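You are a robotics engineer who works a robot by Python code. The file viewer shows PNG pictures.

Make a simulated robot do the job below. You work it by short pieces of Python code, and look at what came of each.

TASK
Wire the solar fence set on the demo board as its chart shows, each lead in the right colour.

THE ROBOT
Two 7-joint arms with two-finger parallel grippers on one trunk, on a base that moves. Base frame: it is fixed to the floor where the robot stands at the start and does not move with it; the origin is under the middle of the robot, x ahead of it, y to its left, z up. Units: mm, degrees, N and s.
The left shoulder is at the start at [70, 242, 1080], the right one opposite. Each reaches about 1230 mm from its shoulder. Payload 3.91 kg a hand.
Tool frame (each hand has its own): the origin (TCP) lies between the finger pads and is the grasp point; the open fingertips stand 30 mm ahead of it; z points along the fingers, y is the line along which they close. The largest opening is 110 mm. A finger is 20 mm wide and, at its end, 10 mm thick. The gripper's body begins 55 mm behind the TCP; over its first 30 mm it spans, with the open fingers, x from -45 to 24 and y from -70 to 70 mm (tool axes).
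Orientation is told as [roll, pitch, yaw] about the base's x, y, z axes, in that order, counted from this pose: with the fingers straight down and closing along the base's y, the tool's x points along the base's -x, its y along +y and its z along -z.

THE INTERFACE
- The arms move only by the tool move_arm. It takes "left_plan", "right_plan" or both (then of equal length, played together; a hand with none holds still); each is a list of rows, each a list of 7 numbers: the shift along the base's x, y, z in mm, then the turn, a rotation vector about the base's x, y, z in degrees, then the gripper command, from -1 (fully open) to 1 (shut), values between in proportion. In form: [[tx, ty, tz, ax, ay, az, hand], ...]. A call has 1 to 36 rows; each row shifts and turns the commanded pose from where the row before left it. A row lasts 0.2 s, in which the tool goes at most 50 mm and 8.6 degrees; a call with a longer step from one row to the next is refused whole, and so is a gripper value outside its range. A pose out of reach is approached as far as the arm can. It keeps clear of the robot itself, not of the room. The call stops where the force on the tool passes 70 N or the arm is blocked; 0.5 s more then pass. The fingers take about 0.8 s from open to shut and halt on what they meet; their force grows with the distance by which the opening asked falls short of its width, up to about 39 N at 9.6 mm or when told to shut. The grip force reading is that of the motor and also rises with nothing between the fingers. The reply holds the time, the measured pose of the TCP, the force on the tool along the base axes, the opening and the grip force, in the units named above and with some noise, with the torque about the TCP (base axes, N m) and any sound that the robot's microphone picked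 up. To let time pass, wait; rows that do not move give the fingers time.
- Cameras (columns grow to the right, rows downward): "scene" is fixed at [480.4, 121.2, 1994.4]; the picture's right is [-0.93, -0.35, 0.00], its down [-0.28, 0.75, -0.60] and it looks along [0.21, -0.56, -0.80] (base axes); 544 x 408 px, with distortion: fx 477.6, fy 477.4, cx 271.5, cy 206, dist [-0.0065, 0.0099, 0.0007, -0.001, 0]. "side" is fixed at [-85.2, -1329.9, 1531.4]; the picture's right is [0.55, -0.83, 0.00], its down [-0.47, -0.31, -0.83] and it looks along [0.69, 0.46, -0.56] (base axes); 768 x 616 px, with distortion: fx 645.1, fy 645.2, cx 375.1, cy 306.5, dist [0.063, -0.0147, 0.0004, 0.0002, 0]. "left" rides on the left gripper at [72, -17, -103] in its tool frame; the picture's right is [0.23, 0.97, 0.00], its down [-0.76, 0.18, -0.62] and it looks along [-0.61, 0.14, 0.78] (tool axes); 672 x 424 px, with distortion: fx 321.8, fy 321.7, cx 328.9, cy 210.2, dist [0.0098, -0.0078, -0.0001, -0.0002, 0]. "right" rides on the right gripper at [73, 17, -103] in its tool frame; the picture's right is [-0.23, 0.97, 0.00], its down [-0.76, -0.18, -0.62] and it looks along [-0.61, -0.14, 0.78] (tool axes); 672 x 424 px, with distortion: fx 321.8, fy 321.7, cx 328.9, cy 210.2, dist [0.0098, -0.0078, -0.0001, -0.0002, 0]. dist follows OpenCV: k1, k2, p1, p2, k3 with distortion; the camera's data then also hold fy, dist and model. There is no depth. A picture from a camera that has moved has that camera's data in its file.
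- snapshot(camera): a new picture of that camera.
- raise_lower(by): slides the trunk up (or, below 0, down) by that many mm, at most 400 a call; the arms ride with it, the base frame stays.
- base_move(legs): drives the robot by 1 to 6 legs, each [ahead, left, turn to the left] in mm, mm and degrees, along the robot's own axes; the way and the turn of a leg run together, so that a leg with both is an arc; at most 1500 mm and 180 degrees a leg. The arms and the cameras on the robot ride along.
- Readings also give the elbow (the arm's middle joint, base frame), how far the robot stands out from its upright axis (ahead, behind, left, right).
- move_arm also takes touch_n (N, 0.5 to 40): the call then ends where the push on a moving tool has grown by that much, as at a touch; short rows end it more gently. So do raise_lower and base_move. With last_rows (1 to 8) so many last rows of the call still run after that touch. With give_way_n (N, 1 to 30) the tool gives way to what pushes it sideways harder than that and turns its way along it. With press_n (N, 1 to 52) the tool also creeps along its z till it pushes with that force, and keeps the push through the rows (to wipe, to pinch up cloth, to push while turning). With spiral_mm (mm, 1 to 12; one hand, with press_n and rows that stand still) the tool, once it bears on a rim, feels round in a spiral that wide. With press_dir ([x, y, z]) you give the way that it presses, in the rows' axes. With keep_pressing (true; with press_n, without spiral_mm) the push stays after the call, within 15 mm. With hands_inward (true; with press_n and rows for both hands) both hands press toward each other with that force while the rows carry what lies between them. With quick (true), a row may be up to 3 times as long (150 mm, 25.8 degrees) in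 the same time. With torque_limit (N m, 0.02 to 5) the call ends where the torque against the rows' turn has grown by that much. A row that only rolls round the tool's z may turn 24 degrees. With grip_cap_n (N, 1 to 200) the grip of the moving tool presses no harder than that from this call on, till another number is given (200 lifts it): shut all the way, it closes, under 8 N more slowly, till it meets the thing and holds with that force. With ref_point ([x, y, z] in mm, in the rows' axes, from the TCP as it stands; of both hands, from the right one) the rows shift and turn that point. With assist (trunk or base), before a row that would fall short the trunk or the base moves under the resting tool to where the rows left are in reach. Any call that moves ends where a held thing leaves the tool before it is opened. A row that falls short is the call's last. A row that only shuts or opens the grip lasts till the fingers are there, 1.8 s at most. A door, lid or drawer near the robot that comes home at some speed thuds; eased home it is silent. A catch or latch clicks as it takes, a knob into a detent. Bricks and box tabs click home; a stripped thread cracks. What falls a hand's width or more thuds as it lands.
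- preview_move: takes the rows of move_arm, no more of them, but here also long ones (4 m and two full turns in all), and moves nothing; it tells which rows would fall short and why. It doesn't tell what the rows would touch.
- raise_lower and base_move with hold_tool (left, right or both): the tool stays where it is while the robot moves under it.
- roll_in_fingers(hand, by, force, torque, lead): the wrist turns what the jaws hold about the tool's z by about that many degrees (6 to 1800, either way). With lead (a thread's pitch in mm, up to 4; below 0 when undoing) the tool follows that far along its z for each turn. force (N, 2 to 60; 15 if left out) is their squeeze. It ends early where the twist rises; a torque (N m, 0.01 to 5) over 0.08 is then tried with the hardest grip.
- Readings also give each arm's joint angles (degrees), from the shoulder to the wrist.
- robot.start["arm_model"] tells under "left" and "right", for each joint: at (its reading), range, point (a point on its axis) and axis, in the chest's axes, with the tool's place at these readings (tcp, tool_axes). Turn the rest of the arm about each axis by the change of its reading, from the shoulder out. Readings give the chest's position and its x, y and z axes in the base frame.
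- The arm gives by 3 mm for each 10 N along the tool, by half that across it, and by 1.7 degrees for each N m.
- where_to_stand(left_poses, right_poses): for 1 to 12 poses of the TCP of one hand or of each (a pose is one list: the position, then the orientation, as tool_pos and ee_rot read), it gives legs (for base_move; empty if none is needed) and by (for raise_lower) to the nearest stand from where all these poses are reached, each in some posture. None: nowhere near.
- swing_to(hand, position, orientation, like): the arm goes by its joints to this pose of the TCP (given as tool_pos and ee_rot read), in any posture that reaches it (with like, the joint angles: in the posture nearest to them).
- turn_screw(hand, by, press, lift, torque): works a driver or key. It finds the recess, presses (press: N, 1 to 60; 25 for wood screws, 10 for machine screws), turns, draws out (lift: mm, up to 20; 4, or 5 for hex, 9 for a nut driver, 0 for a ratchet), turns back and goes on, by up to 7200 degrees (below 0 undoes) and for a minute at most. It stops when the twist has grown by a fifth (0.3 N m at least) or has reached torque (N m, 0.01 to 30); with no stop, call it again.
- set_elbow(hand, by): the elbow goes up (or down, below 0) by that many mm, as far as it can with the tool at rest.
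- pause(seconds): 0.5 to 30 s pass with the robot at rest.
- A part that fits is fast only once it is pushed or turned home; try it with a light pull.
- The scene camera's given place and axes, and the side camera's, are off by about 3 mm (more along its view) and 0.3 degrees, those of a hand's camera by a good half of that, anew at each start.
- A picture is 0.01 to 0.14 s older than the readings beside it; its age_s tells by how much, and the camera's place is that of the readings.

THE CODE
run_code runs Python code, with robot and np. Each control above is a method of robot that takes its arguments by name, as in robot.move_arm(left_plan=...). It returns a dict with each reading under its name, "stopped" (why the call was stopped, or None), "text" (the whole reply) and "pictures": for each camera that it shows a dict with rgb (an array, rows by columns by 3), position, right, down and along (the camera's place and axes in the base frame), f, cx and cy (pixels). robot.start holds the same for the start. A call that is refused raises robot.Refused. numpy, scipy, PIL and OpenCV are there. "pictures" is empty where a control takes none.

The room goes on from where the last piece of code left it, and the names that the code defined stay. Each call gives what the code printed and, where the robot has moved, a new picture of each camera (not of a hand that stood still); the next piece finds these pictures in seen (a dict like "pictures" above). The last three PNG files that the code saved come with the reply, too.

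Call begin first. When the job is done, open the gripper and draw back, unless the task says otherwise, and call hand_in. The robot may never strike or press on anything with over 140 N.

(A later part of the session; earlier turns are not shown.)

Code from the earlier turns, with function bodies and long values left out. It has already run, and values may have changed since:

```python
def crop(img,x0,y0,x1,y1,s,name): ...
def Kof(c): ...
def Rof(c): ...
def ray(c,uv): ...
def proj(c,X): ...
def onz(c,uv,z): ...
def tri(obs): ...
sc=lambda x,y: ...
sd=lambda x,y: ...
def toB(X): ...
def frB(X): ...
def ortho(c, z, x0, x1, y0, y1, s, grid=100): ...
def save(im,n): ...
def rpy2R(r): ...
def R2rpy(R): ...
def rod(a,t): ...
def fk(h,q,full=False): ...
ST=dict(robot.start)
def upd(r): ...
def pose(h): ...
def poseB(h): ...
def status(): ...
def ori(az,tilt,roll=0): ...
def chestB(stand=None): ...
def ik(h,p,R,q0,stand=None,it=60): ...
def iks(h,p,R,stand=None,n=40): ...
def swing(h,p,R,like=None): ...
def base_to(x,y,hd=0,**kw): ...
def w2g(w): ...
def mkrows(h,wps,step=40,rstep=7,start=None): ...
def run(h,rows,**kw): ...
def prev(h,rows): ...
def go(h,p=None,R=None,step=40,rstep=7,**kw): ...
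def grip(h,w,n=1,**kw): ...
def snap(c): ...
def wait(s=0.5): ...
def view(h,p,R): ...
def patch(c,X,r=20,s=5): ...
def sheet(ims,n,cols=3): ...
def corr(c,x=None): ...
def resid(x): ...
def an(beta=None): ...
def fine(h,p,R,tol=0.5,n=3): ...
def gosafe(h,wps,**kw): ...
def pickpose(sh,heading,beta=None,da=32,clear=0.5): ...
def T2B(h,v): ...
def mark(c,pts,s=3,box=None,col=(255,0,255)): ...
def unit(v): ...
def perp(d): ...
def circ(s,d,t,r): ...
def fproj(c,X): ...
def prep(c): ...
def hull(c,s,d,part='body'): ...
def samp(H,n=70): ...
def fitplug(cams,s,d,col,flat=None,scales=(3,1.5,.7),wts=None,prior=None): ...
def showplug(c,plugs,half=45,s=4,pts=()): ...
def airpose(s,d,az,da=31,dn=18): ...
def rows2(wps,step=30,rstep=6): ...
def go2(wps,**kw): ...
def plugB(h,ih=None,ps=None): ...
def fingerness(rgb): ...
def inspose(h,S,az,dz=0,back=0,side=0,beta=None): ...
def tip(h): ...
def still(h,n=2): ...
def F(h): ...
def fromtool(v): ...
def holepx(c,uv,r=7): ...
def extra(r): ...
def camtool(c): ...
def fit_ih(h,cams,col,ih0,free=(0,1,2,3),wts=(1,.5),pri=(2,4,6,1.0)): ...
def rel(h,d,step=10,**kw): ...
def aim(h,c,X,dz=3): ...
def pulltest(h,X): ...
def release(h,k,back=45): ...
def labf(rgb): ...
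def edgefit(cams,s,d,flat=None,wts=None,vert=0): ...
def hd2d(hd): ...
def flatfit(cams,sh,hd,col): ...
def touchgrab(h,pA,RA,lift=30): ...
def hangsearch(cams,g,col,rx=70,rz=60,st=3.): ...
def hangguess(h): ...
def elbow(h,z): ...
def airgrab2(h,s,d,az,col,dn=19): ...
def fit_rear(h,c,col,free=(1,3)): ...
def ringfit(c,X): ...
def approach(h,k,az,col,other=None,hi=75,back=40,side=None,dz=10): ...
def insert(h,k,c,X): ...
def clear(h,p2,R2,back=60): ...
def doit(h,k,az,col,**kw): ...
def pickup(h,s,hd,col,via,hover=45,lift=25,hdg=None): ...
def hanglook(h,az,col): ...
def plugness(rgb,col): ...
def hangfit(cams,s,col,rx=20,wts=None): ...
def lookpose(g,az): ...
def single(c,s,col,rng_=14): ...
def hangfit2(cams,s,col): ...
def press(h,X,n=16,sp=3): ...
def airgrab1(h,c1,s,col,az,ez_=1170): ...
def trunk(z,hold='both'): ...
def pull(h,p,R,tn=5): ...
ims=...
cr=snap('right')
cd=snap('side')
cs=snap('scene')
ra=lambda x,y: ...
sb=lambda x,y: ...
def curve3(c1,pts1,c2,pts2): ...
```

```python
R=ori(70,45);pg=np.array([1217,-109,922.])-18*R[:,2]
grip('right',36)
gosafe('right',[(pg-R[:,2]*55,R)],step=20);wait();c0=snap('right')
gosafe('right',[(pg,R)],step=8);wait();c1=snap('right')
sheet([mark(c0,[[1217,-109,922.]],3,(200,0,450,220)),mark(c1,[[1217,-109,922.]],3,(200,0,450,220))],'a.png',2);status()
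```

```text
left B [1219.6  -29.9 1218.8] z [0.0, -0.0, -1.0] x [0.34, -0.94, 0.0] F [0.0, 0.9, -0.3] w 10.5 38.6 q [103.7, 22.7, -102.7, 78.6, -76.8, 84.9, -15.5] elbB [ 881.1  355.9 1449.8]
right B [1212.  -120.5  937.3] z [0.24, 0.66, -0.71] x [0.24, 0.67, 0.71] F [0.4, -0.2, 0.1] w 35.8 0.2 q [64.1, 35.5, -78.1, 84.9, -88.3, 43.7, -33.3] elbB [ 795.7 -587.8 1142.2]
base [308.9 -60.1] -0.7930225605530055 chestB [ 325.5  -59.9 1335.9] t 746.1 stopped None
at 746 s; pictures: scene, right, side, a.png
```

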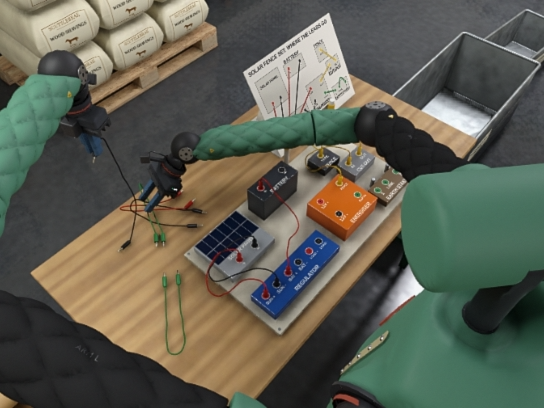

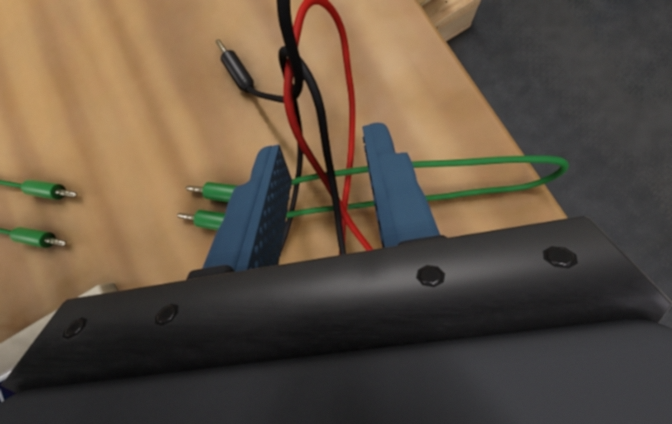

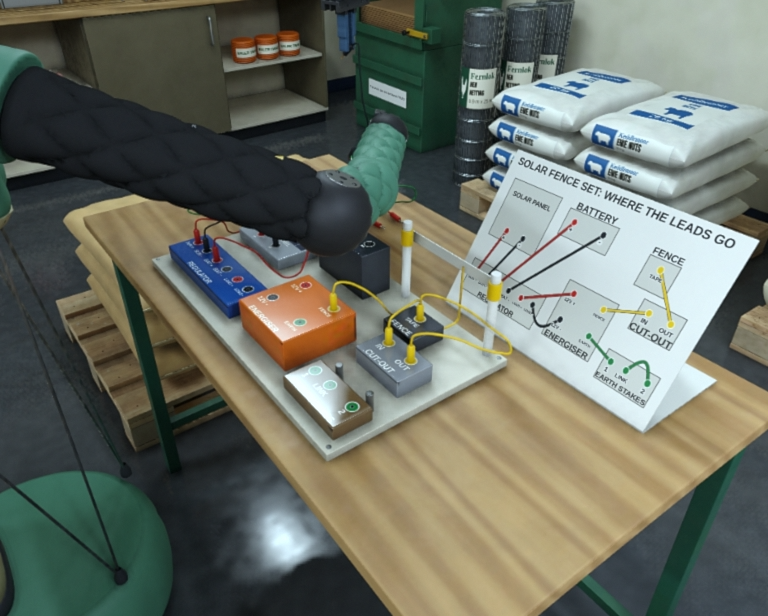

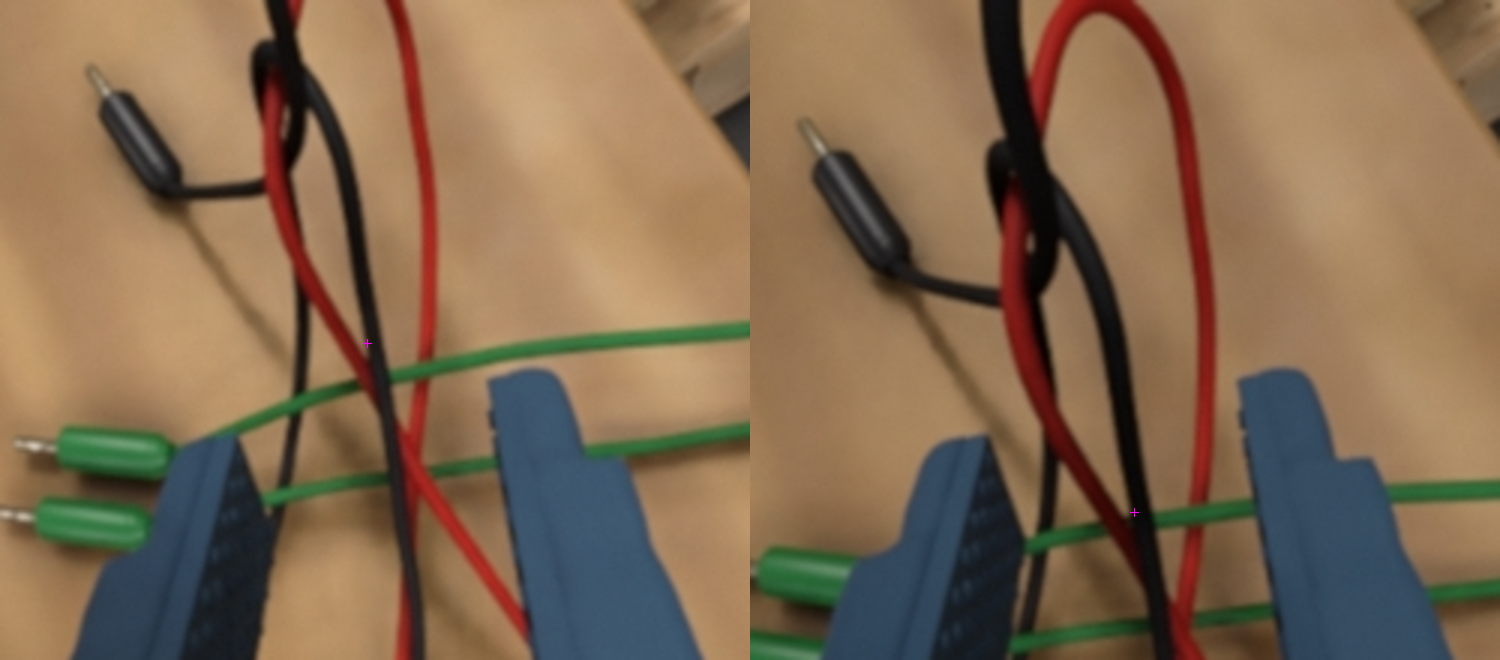

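```python
for w in (20,10,6,1.5): grip('right',w)
wait();print(ST['right_grip_width'],ST['right_grasp_force'])
ims=[mark(snap('right'),[],2,(170,0,470,240))]
for z in (1260,1300,1340):
    ok=pull('left',[1222,-30,z],ori(-70,0),4);wait();print(F('right'))
    ims.append(mark(snap('right'),[],2,(170,0,470,240)))
    if not ok: break
sheet(ims,'a.png',2)
```

```text
2.7 39.1
[] [-0.6  0.2 -0.6]
[-0.1 -0.4 -0.3]
[] [ 0.1  0.3 -0.7]
[-0.2  0.2  0.2]
[] [-0.2 -0.4 -1.2]
[ 0.2 -0.2  0.2]
at 762 s; pictures: scene, right, left, side, a.png
```

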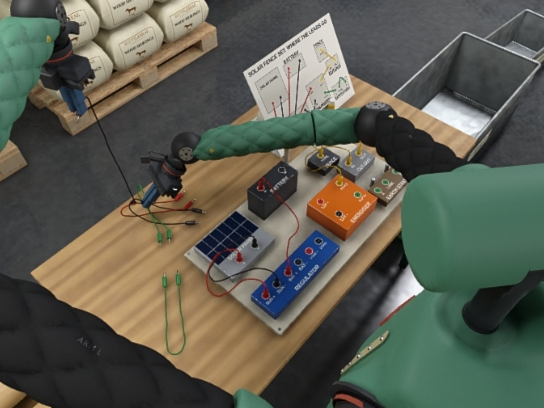

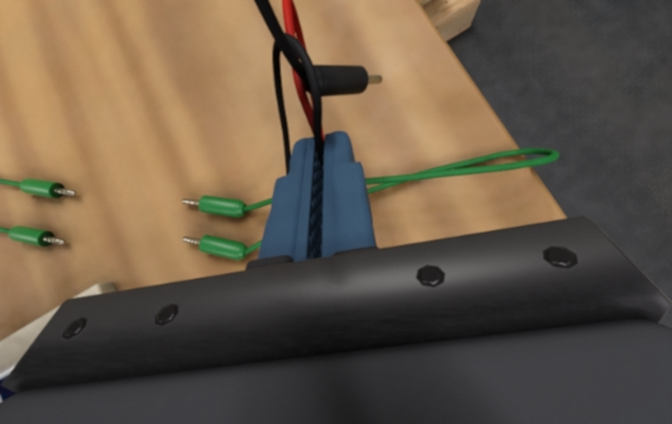

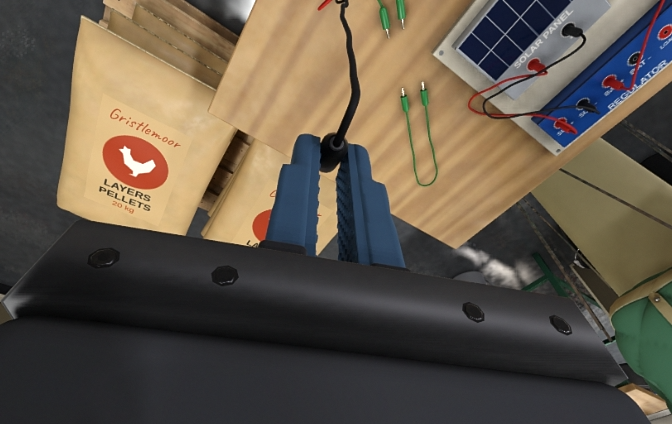

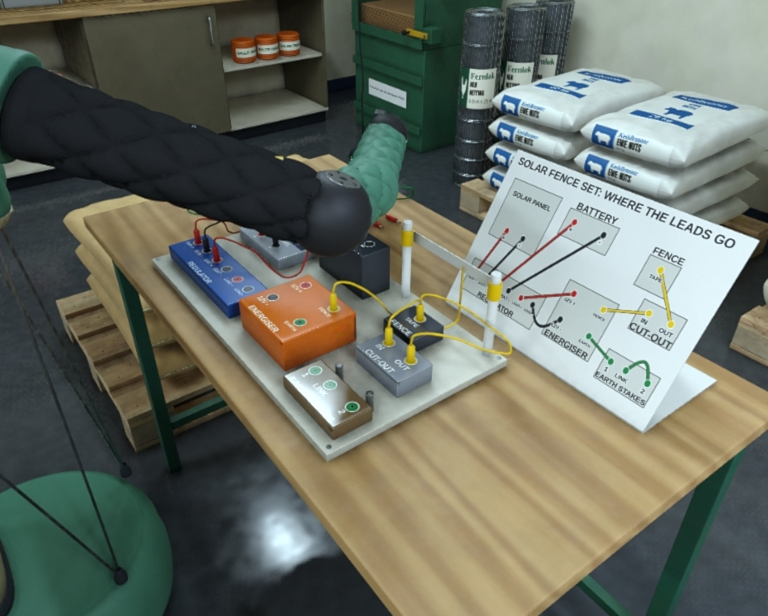

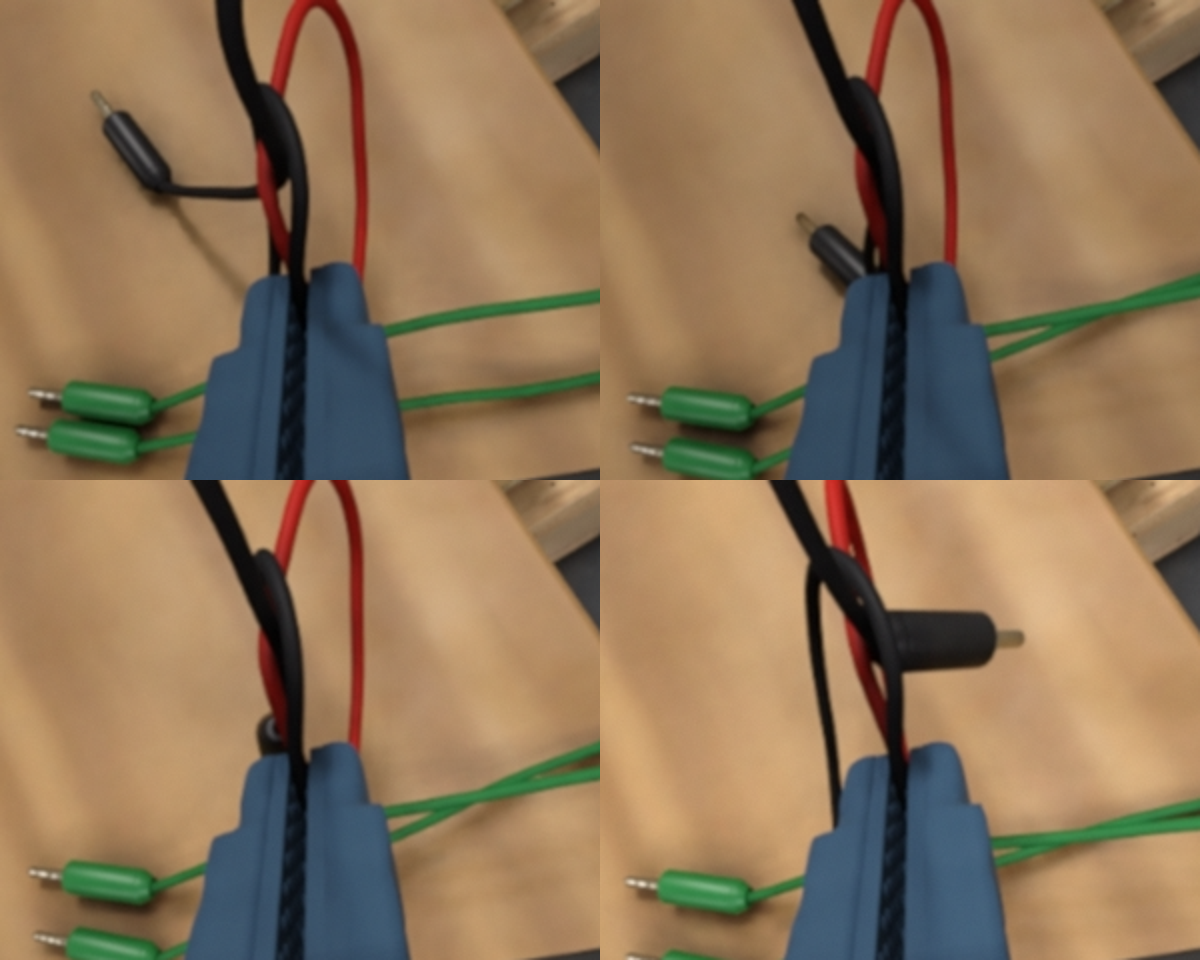

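```python
ims=[]
for z in (1355,1370,1390,1420):
    ok=pull('left',[1222,-30,z],ori(-70,0),4);wait();print(F('right'),F('left'),ST['left_grip_width'])
    ims.append(mark(snap('right'),[],2,(170,0,470,240)))
    if not ok: break
sheet(ims,'a.png',2)
```

```text
[] [-0.6  0.8 -1.2]
[-0.5  0.5  0.7] [ 0.9 -0.3 -0.5] 10.5
[] [ 0.3 -0.8 -0.7]
[-0.5 -0.7  0.3] [-0.7  1.2 -0.9] 10.5
[] [ 0.  -0.1  0. ]
[-0.2  0.2 -0.7] [-0.4 -0.5  0.8] 10.5
[] [ 0.7 -0.6 -0.4]
[-0.   0.1 -0.1] [-0.7  0.2 -0.3] 10.5
at 772 s; pictures: scene, left, side, a.png
```

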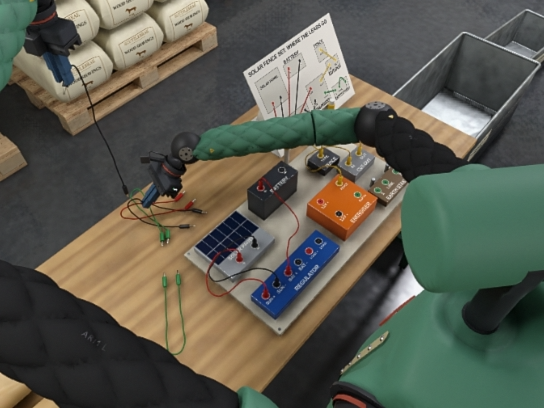

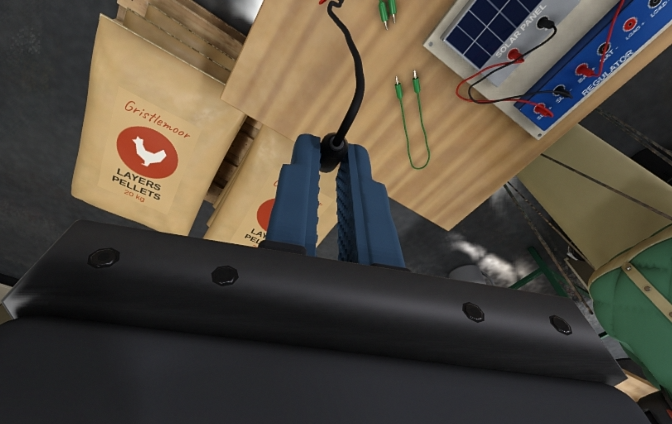

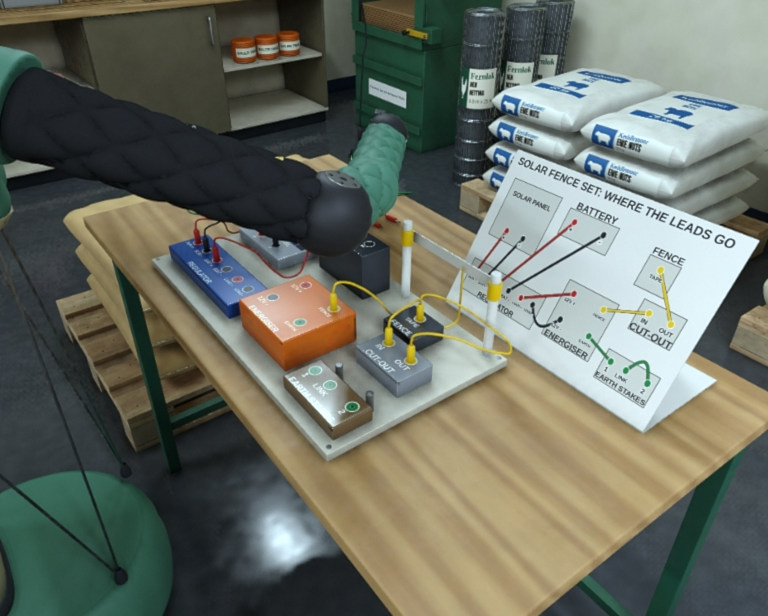

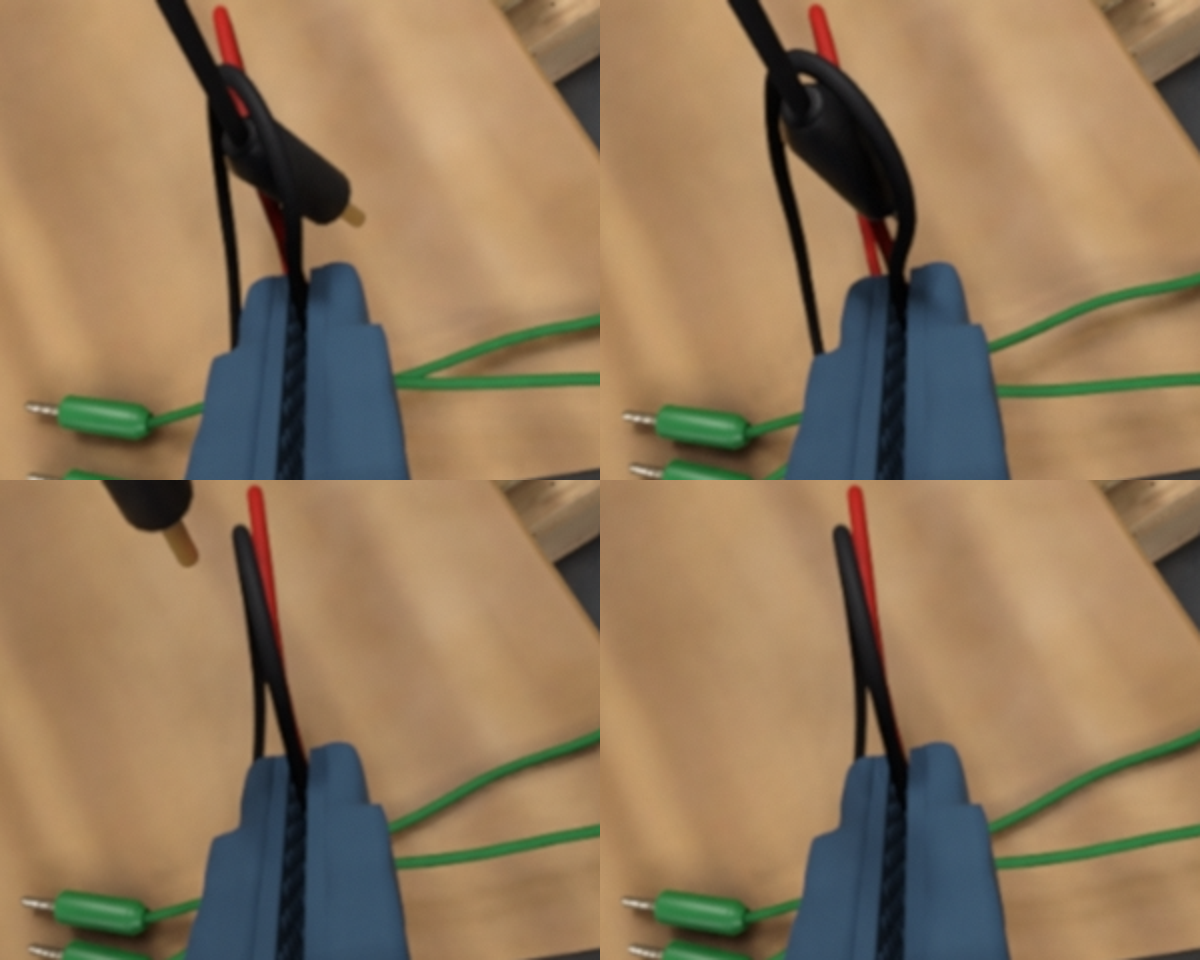

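```python
gosafe('left',[([1080,110,1435],ori(-50,5))],step=12,rstep=3)
r=run('right',mkrows('right',[([1203,-92,894],None)],step=4),touch_n=4)
for w in (8,16,28): grip('right',w)
wait();p,R=poseB('right');rel('right',-R[:,2]*50,8);wait()
gosafe('right',[([1170,-130,1070],ori(40,28))],step=20);grip('right',110);wait(.6);status()
cr=snap('right');save(ortho(corr(cr),856,1060,1340,-300,100,3.5,50),'a.png')
```

```text
left B [1081.6  109.8 1438.1] z [0.06, -0.07, -1.0] x [0.64, -0.76, 0.09] F [0.4, 0.2, -1.3] w 10.5 39.0 q [119.5, 42.1, -97.6, 98.4, -67.7, 93.7, 7.2] elbB [ 756.7  515.  1543.1]
right B [1171.6 -131.8 1068.3] z [0.36, 0.29, -0.89] x [0.68, 0.57, 0.46] F [-0.7, -0.4, 0.4] w 109.8 0.1 q [76.5, 37.7, -81.8, 100.0, -111.9, 65.7, 23.2] elbB [ 816.2 -606.7 1236.9]
base [308.9 -60.1] -0.7930225605530055 chestB [ 323.6  -57.3 1337.1] t 789.7 stopped None
at 790 s; pictures: scene, right, left, side, a.png
```

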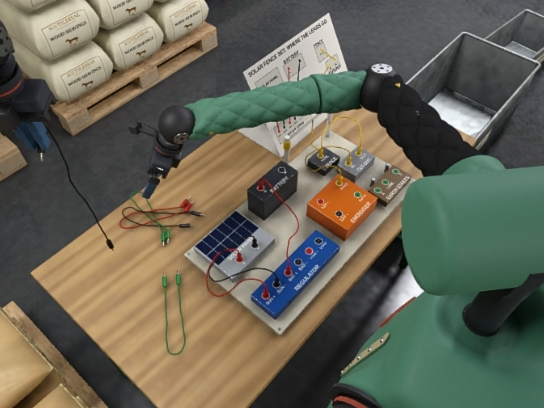

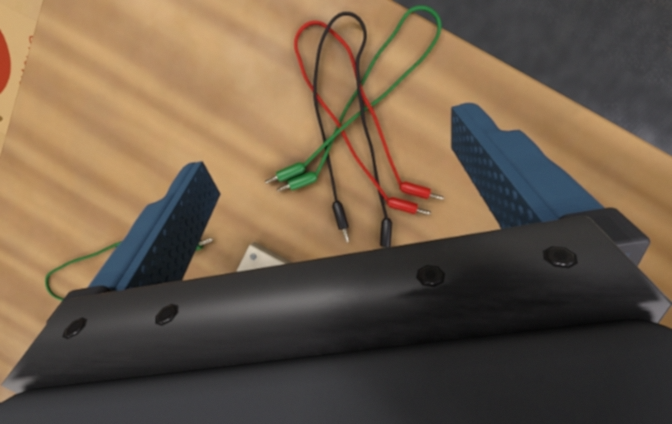

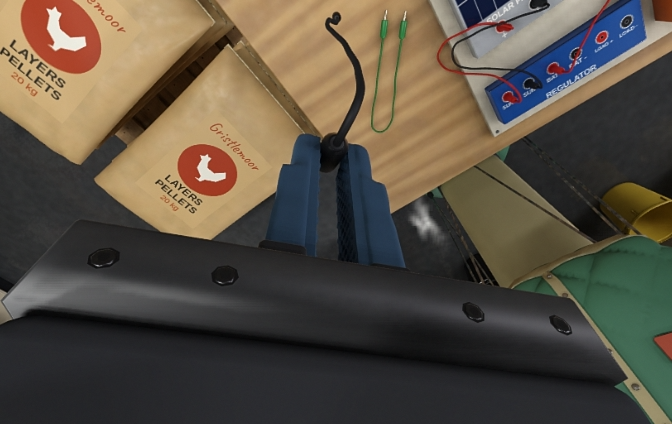

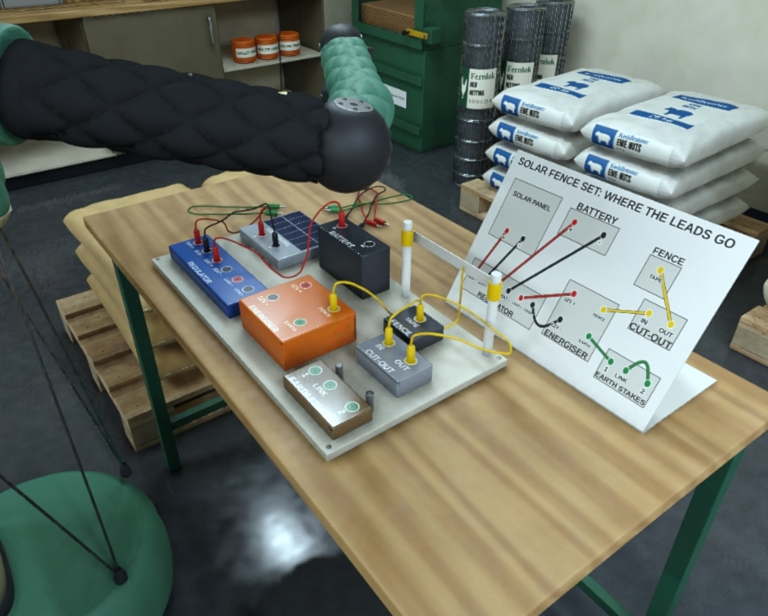

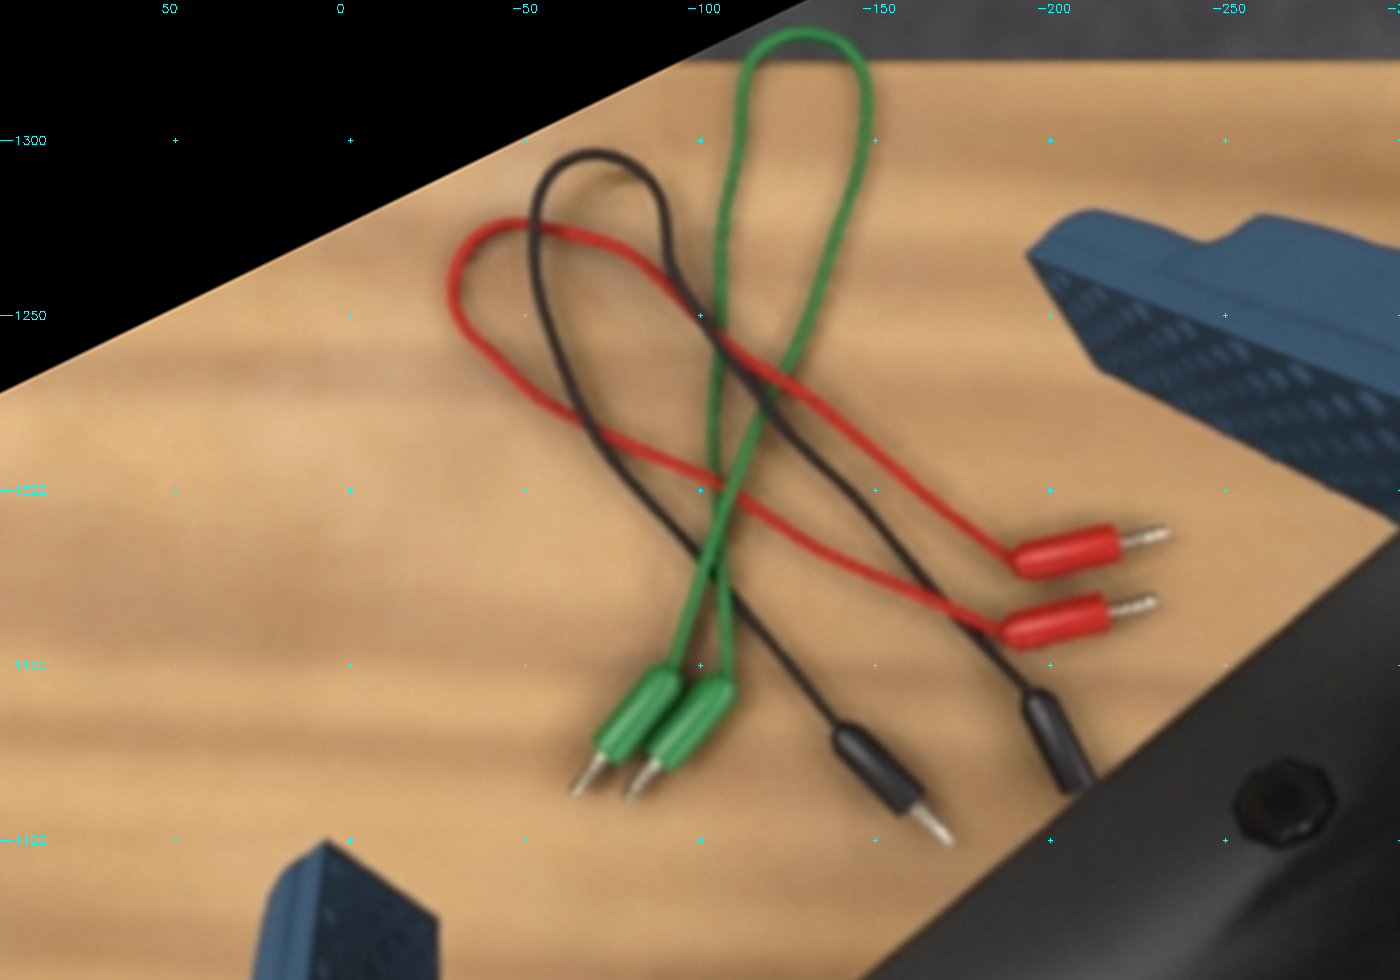

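```python
gosafe('right',[([980,-330,1200],ori(35,35)),([900,-380,1200],ori(35,40))])
gosafe('left',[([1030,180,1435],ori(-40,5))],step=12)
base_to(100,-200)
gosafe('left',[([790,60,1425],ori(-40,5))],step=12)
c1,s,q=hanglook('right',45,'k')
if q>.5:
    s,d,c3,im=airgrab1('right',c1,s,'k',45);sheet(im,'a.png',4)
status()
```

```text
guess [ 833.1   23.8 1017.3] found [ 817.1   28.8 1002.3] 0.9820466908348932 elb [ 606.4 -650.8 1095.4]
   right miss 0.8 depth 4.4 (np.float32(0.92), np.float64(-0.1))
   right miss 0.3 depth 2.0 (np.float32(0.89), np.float64(-0.3))
   scene miss 1.7 depth 0.0 (np.float32(0.62), 0)
   ('side', 'skip', np.float32(0.14))
hang [ 815.6   28.5 1003. ]
left B [ 791.5   63.2 1421.9] z [0.07, -0.06, -1.0] x [0.76, -0.64, 0.09] F [-0.7, -0.6, 0.5] w 10.5 38.5 q [121.5, 55.2, -97.3, 110.6, -68.4, 95.9, 16.9] elbB [ 469.6  460.9 1511.4]
right B [ 770.7  -16.2 1036.7] z [0.5, 0.5, -0.71] x [0.5, 0.5, 0.7] F [-0.2, -0.3, 0.8] w 46.0 0.0 q [71.7, 21.6, -89.4, 115.9, -144.3, 63.2, 56.5] elbB [ 657.3 -613.4 1173.9]
base [  99.7 -201.2] -0.693022560553004 chestB [ 114.7 -196.5 1334.8] t 813.8 stopped None
at 814 s; pictures: scene, right, left, side, a.png
```

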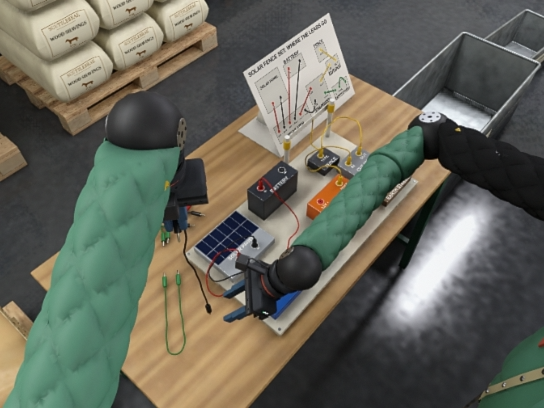

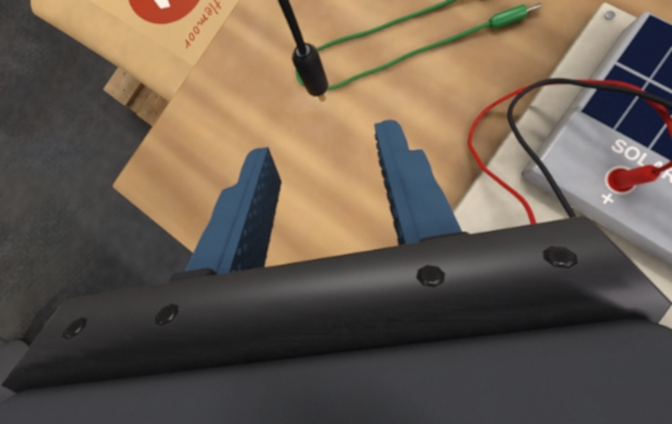

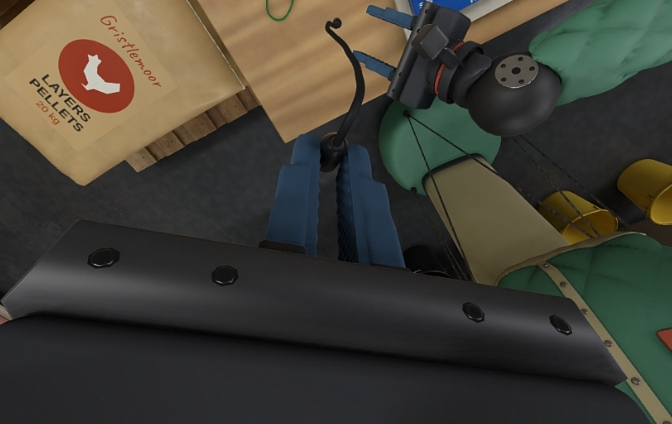

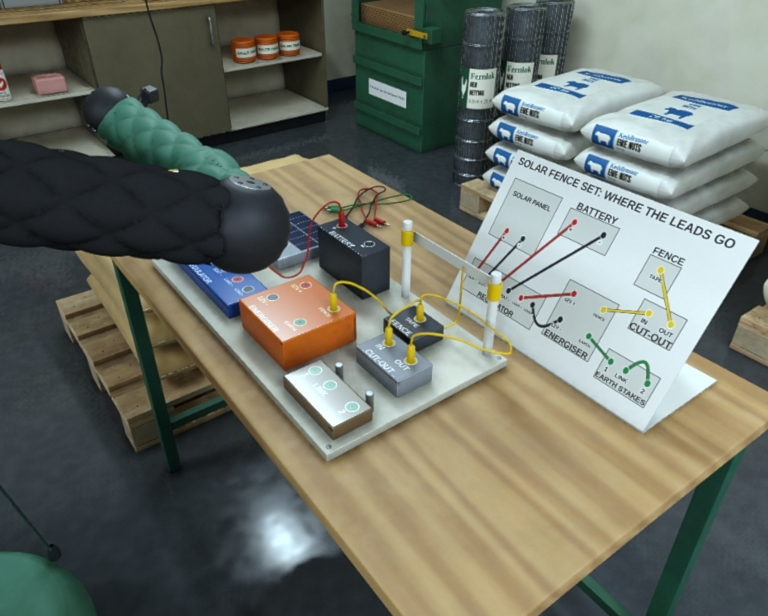

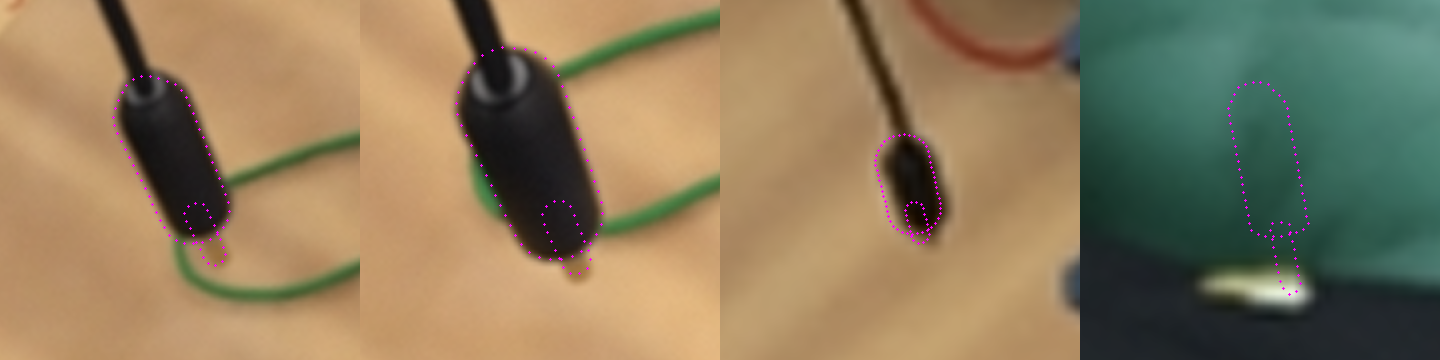

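```python
c4,c5=airgrab2('right',s+[0,0,1],d,45,'k')
im=[showplug(c4,[(s,d)]),showplug(c5,[plugB('right',None,camtool(c5))])]
if 9<ST['right_grip_width']<12:
    go2([{'left':([770,50,1300],ori(-35,15)),'right':([830,-130,1100],ori(40,35))},{'left':([790,-50,1150],ori(-25,30)),'right':([850,-270,1150],ori(25,30))}],step=20,rstep=4)
    base_to(70,-320);trunk(1250)
    go2([{'left':([770,-190,1110],ori(-25,45)),'right':([860,-410,1120],ori(20,45))}],step=20,rstep=4);wait(1);status()
sheet(im,'a.png',4)
```

```text
w 9.8 39.1 [-0.5  0.1 -0.5]
[33.  18.8  0.  -0.6]
left B [ 769.9 -188.5 1109.2] z [0.64, -0.29, -0.71] x [0.64, -0.3, 0.71] F [0.1, -0.2, -0.1] w 10.5 39.2 q [101.3, 54.8, -103.0, 131.9, -128.9, 58.9, 66.4] elbB [ 489.3  340.6 1308.3]
right B [ 861.2 -410.4 1118.4] z [0.67, 0.24, -0.71] x [0.66, 0.24, 0.71] F [0.5, -0.4, -0.1] w 9.8 39.2 q [82.7, 44.7, -80.5, 119.0, -130.0, 69.7, 57.8] elbB [ 543.8 -920.  1204.6]
base [  76.1 -315.8] -0.7930225605530055 chestB [  85.  -317.5 1251.9] t 832.0 stopped None
at 832 s; pictures: scene, right, left, side, a.png
```

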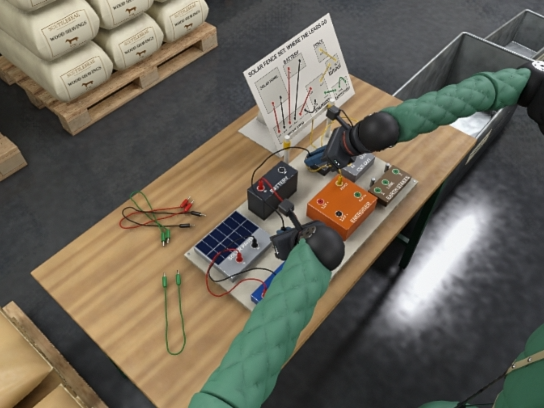

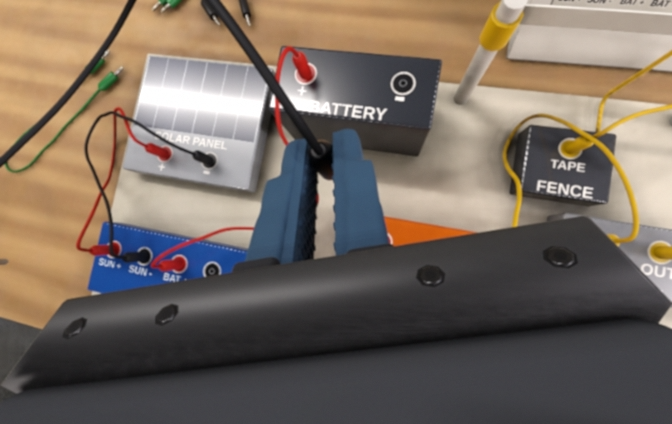

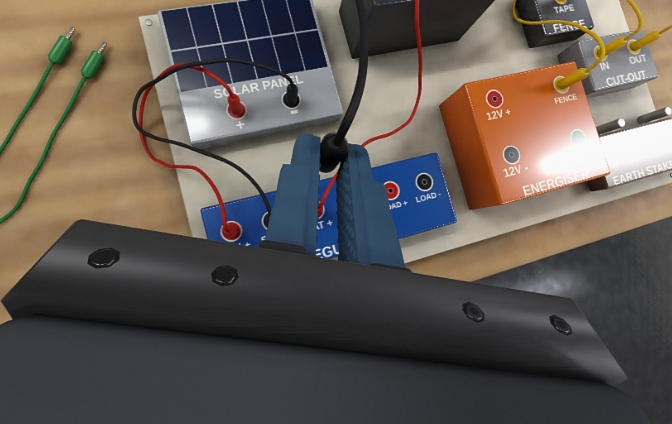

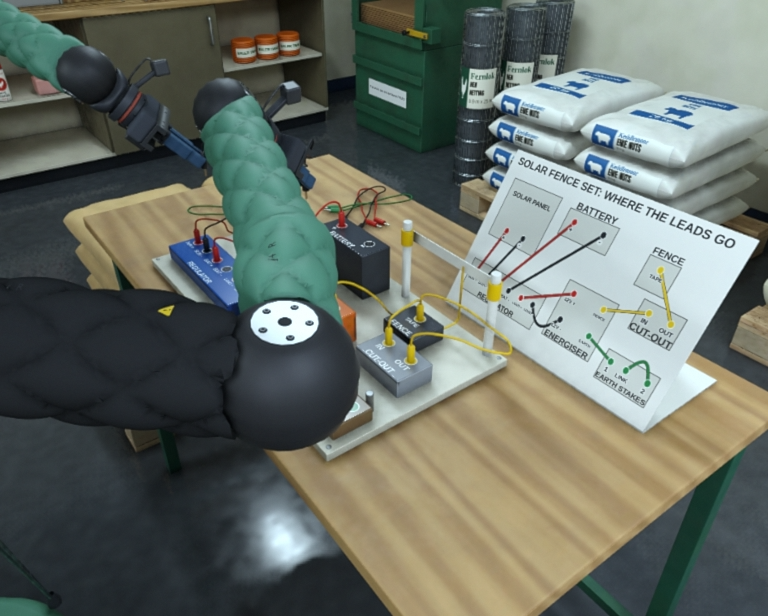

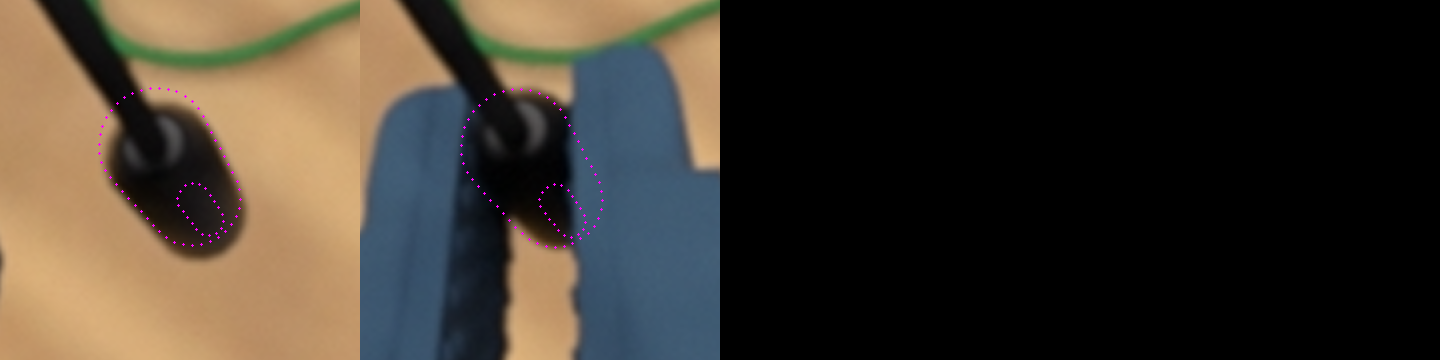

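```python
ok,im=doit('right','B-',15,'k',other=([780,-215,1080],ori(-25,45)),hi=70)
if ok:
    p,R=poseB('right');gosafe('right',[(p-R[:,2]*60+[0,-10,0],None),([780,-560,1170],ori(25,35))],step=25)
sheet(im,'a.png',3);status()
```

```text
ring [ 0.4 -0.9  0. ] 0.03 48 8.79 ih [33.  19.   0.  -0.6] was [33.  18.8  0.  -0.6] elb [ 514.4  318.9 1297.4] [ 546.4 -908.6 1159.4]
STOP right stopped in row 5 (right hand): it sank and bears again, or is held from two sides; the commanded pose is now the measured one
["right joints allow a turn about the tool's z of: [160.0, -280.0]", 'the right tool went since the first touch: [-0.7, -0.1, -14.1]', 'heard: snap']
tip [  0.7   1.9 -15.8] [  1.4   2.3 -15.9] F [-0.   0.9  1.7] w 10.6
pull held True rise 0.0 F [-2.7 -0.  -2.8] after 0.0 []
B- IN
left B [ 779.8 -216.6 1079.7] z [0.64, -0.3, -0.71] x [0.64, -0.3, 0.7] F [-0.3, 0.3, -0.2] w 10.5 39.6 q [98.8, 51.1, -103.4, 129.8, -132.1, 58.7, 68.8] elbB [ 517.1  316.8 1294.5]
right B [ 780.4 -560.1 1169.1] z [0.52, 0.24, -0.82] x [0.74, 0.34, 0.58] F [0.8, -0.1, 0.8] w 26.3 0.1 q [87.8, 62.5, -77.0, 126.2, -106.9, 71.6, 40.1] elbB [  416.  -1026.7  1243.4]
base [  76.1 -315.8] -0.7930225605530055 chestB [  84.7 -318.9 1245.9] t 852.7 stopped None
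at 853 s; pictures: scene, right, left, side, a.png
```

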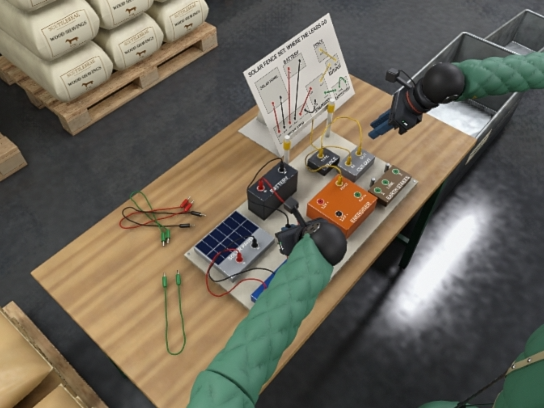

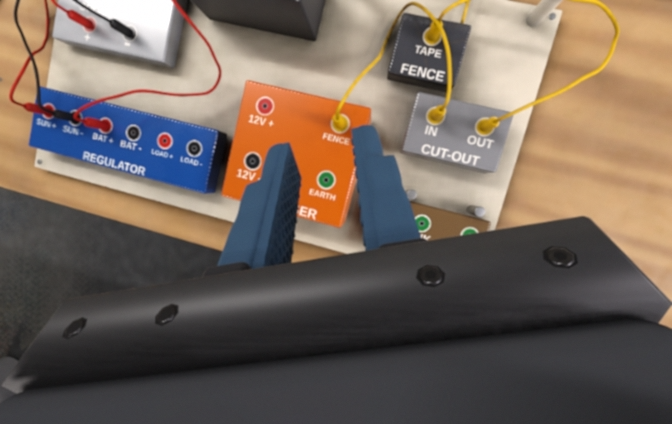

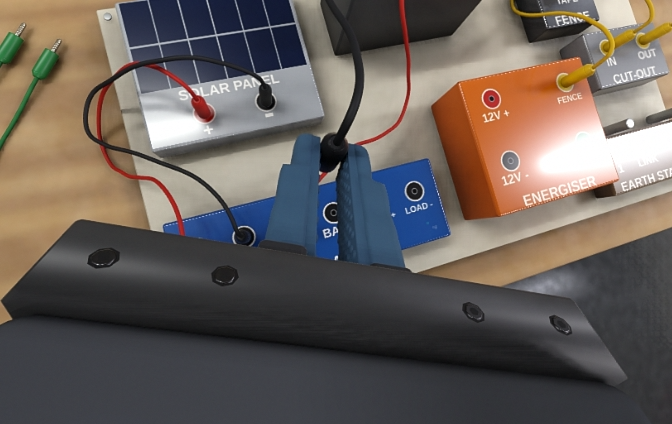

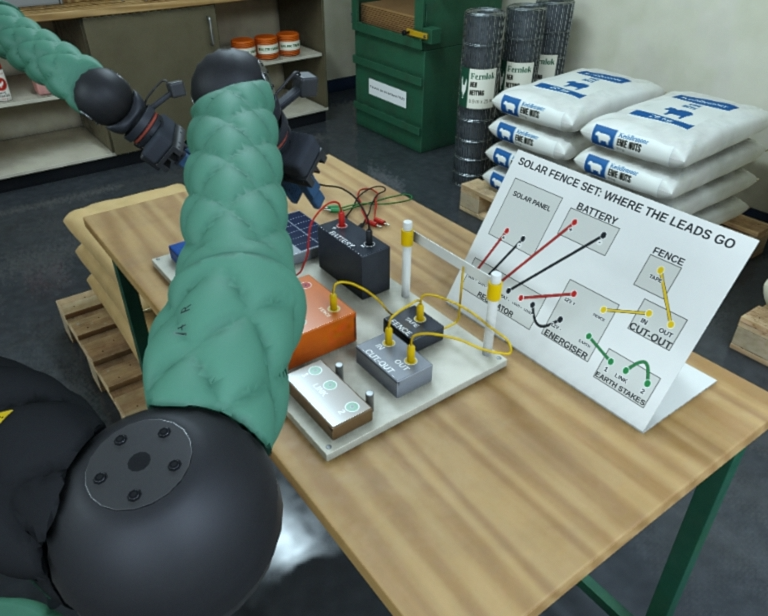

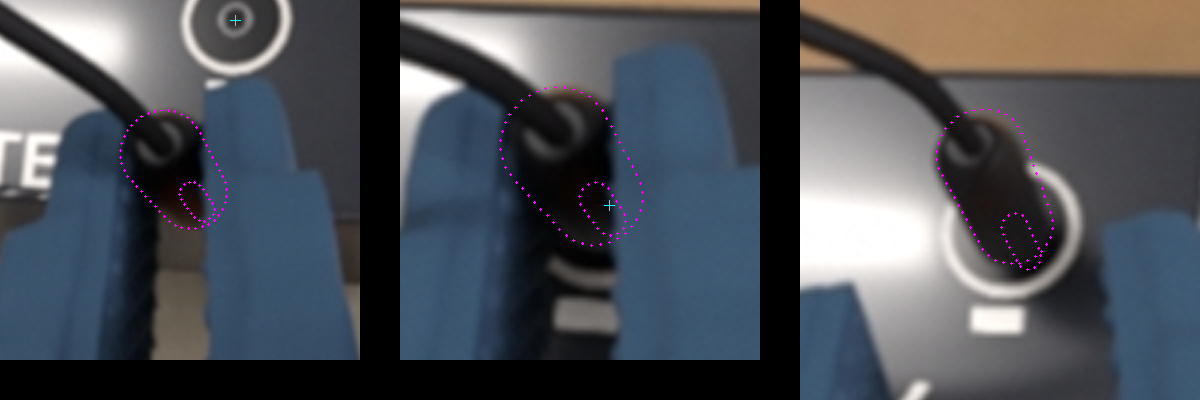

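```python
ok,im=doit('left','BAT-',-20,'k',back=34,hi=70);print(ST['left_joint angles'])
if ok: clear('left',[720,-60,1130],ori(-20,30))
sheet(im,'a.png',3);status()
```

```text
ring [0.5 0.  0. ] 0.03 48 9.1 ih [33.  23.2  0.  -0.3] was [33.  23.   0.  -0.3] elb [ 546.4  288.1 1207.5] [  416.9 -1026.1  1239.8]
STOP left stopped in row 5 (left hand): it sank and bears again, or is held from two sides; the commanded pose is now the measured one
["left joints allow a turn about the tool's z of: [290.0, -150.0]", 'the left tool went since the first touch: [-0.2, 1.1, -6.3]', 'heard: snap']
tip [ -2.4   1.3 -16. ] [  0.5   0.3 -15.9] F [-0.6 -0.6  0.3] w 10.5
pull held True rise 0.0 F [-1.5 -0.6 -0.4] after 0.0 []
BAT- IN
[84.3, 49.3, -105.0, 133.1, -152.8, 63.5, 79.8]
left B [ 719.9  -60.6 1131.9] z [0.47, -0.17, -0.87] x [0.81, -0.3, 0.5] F [0.4, -0.4, -0.4] w 25.5 0.1 q [106.2, 68.3, -100.9, 133.7, -105.9, 68.4, 49.9] elbB [ 378.3  407.7 1306.5]
right B [ 782.2 -558.4 1170. ] z [0.52, 0.24, -0.82] x [0.74, 0.34, 0.58] F [-0.2, -0.2, -0.3] w 26.3 0.0 q [88.3, 62.5, -77.7, 126.1, -106.9, 71.3, 40.2] elbB [  416.5 -1027.5  1248.7]
base [  76.2 -315.8] -0.7930225605530055 chestB [  83.2 -317.  1247.3] t 879.3 stopped None
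at 879 s; pictures: scene, left, side, a.png
```

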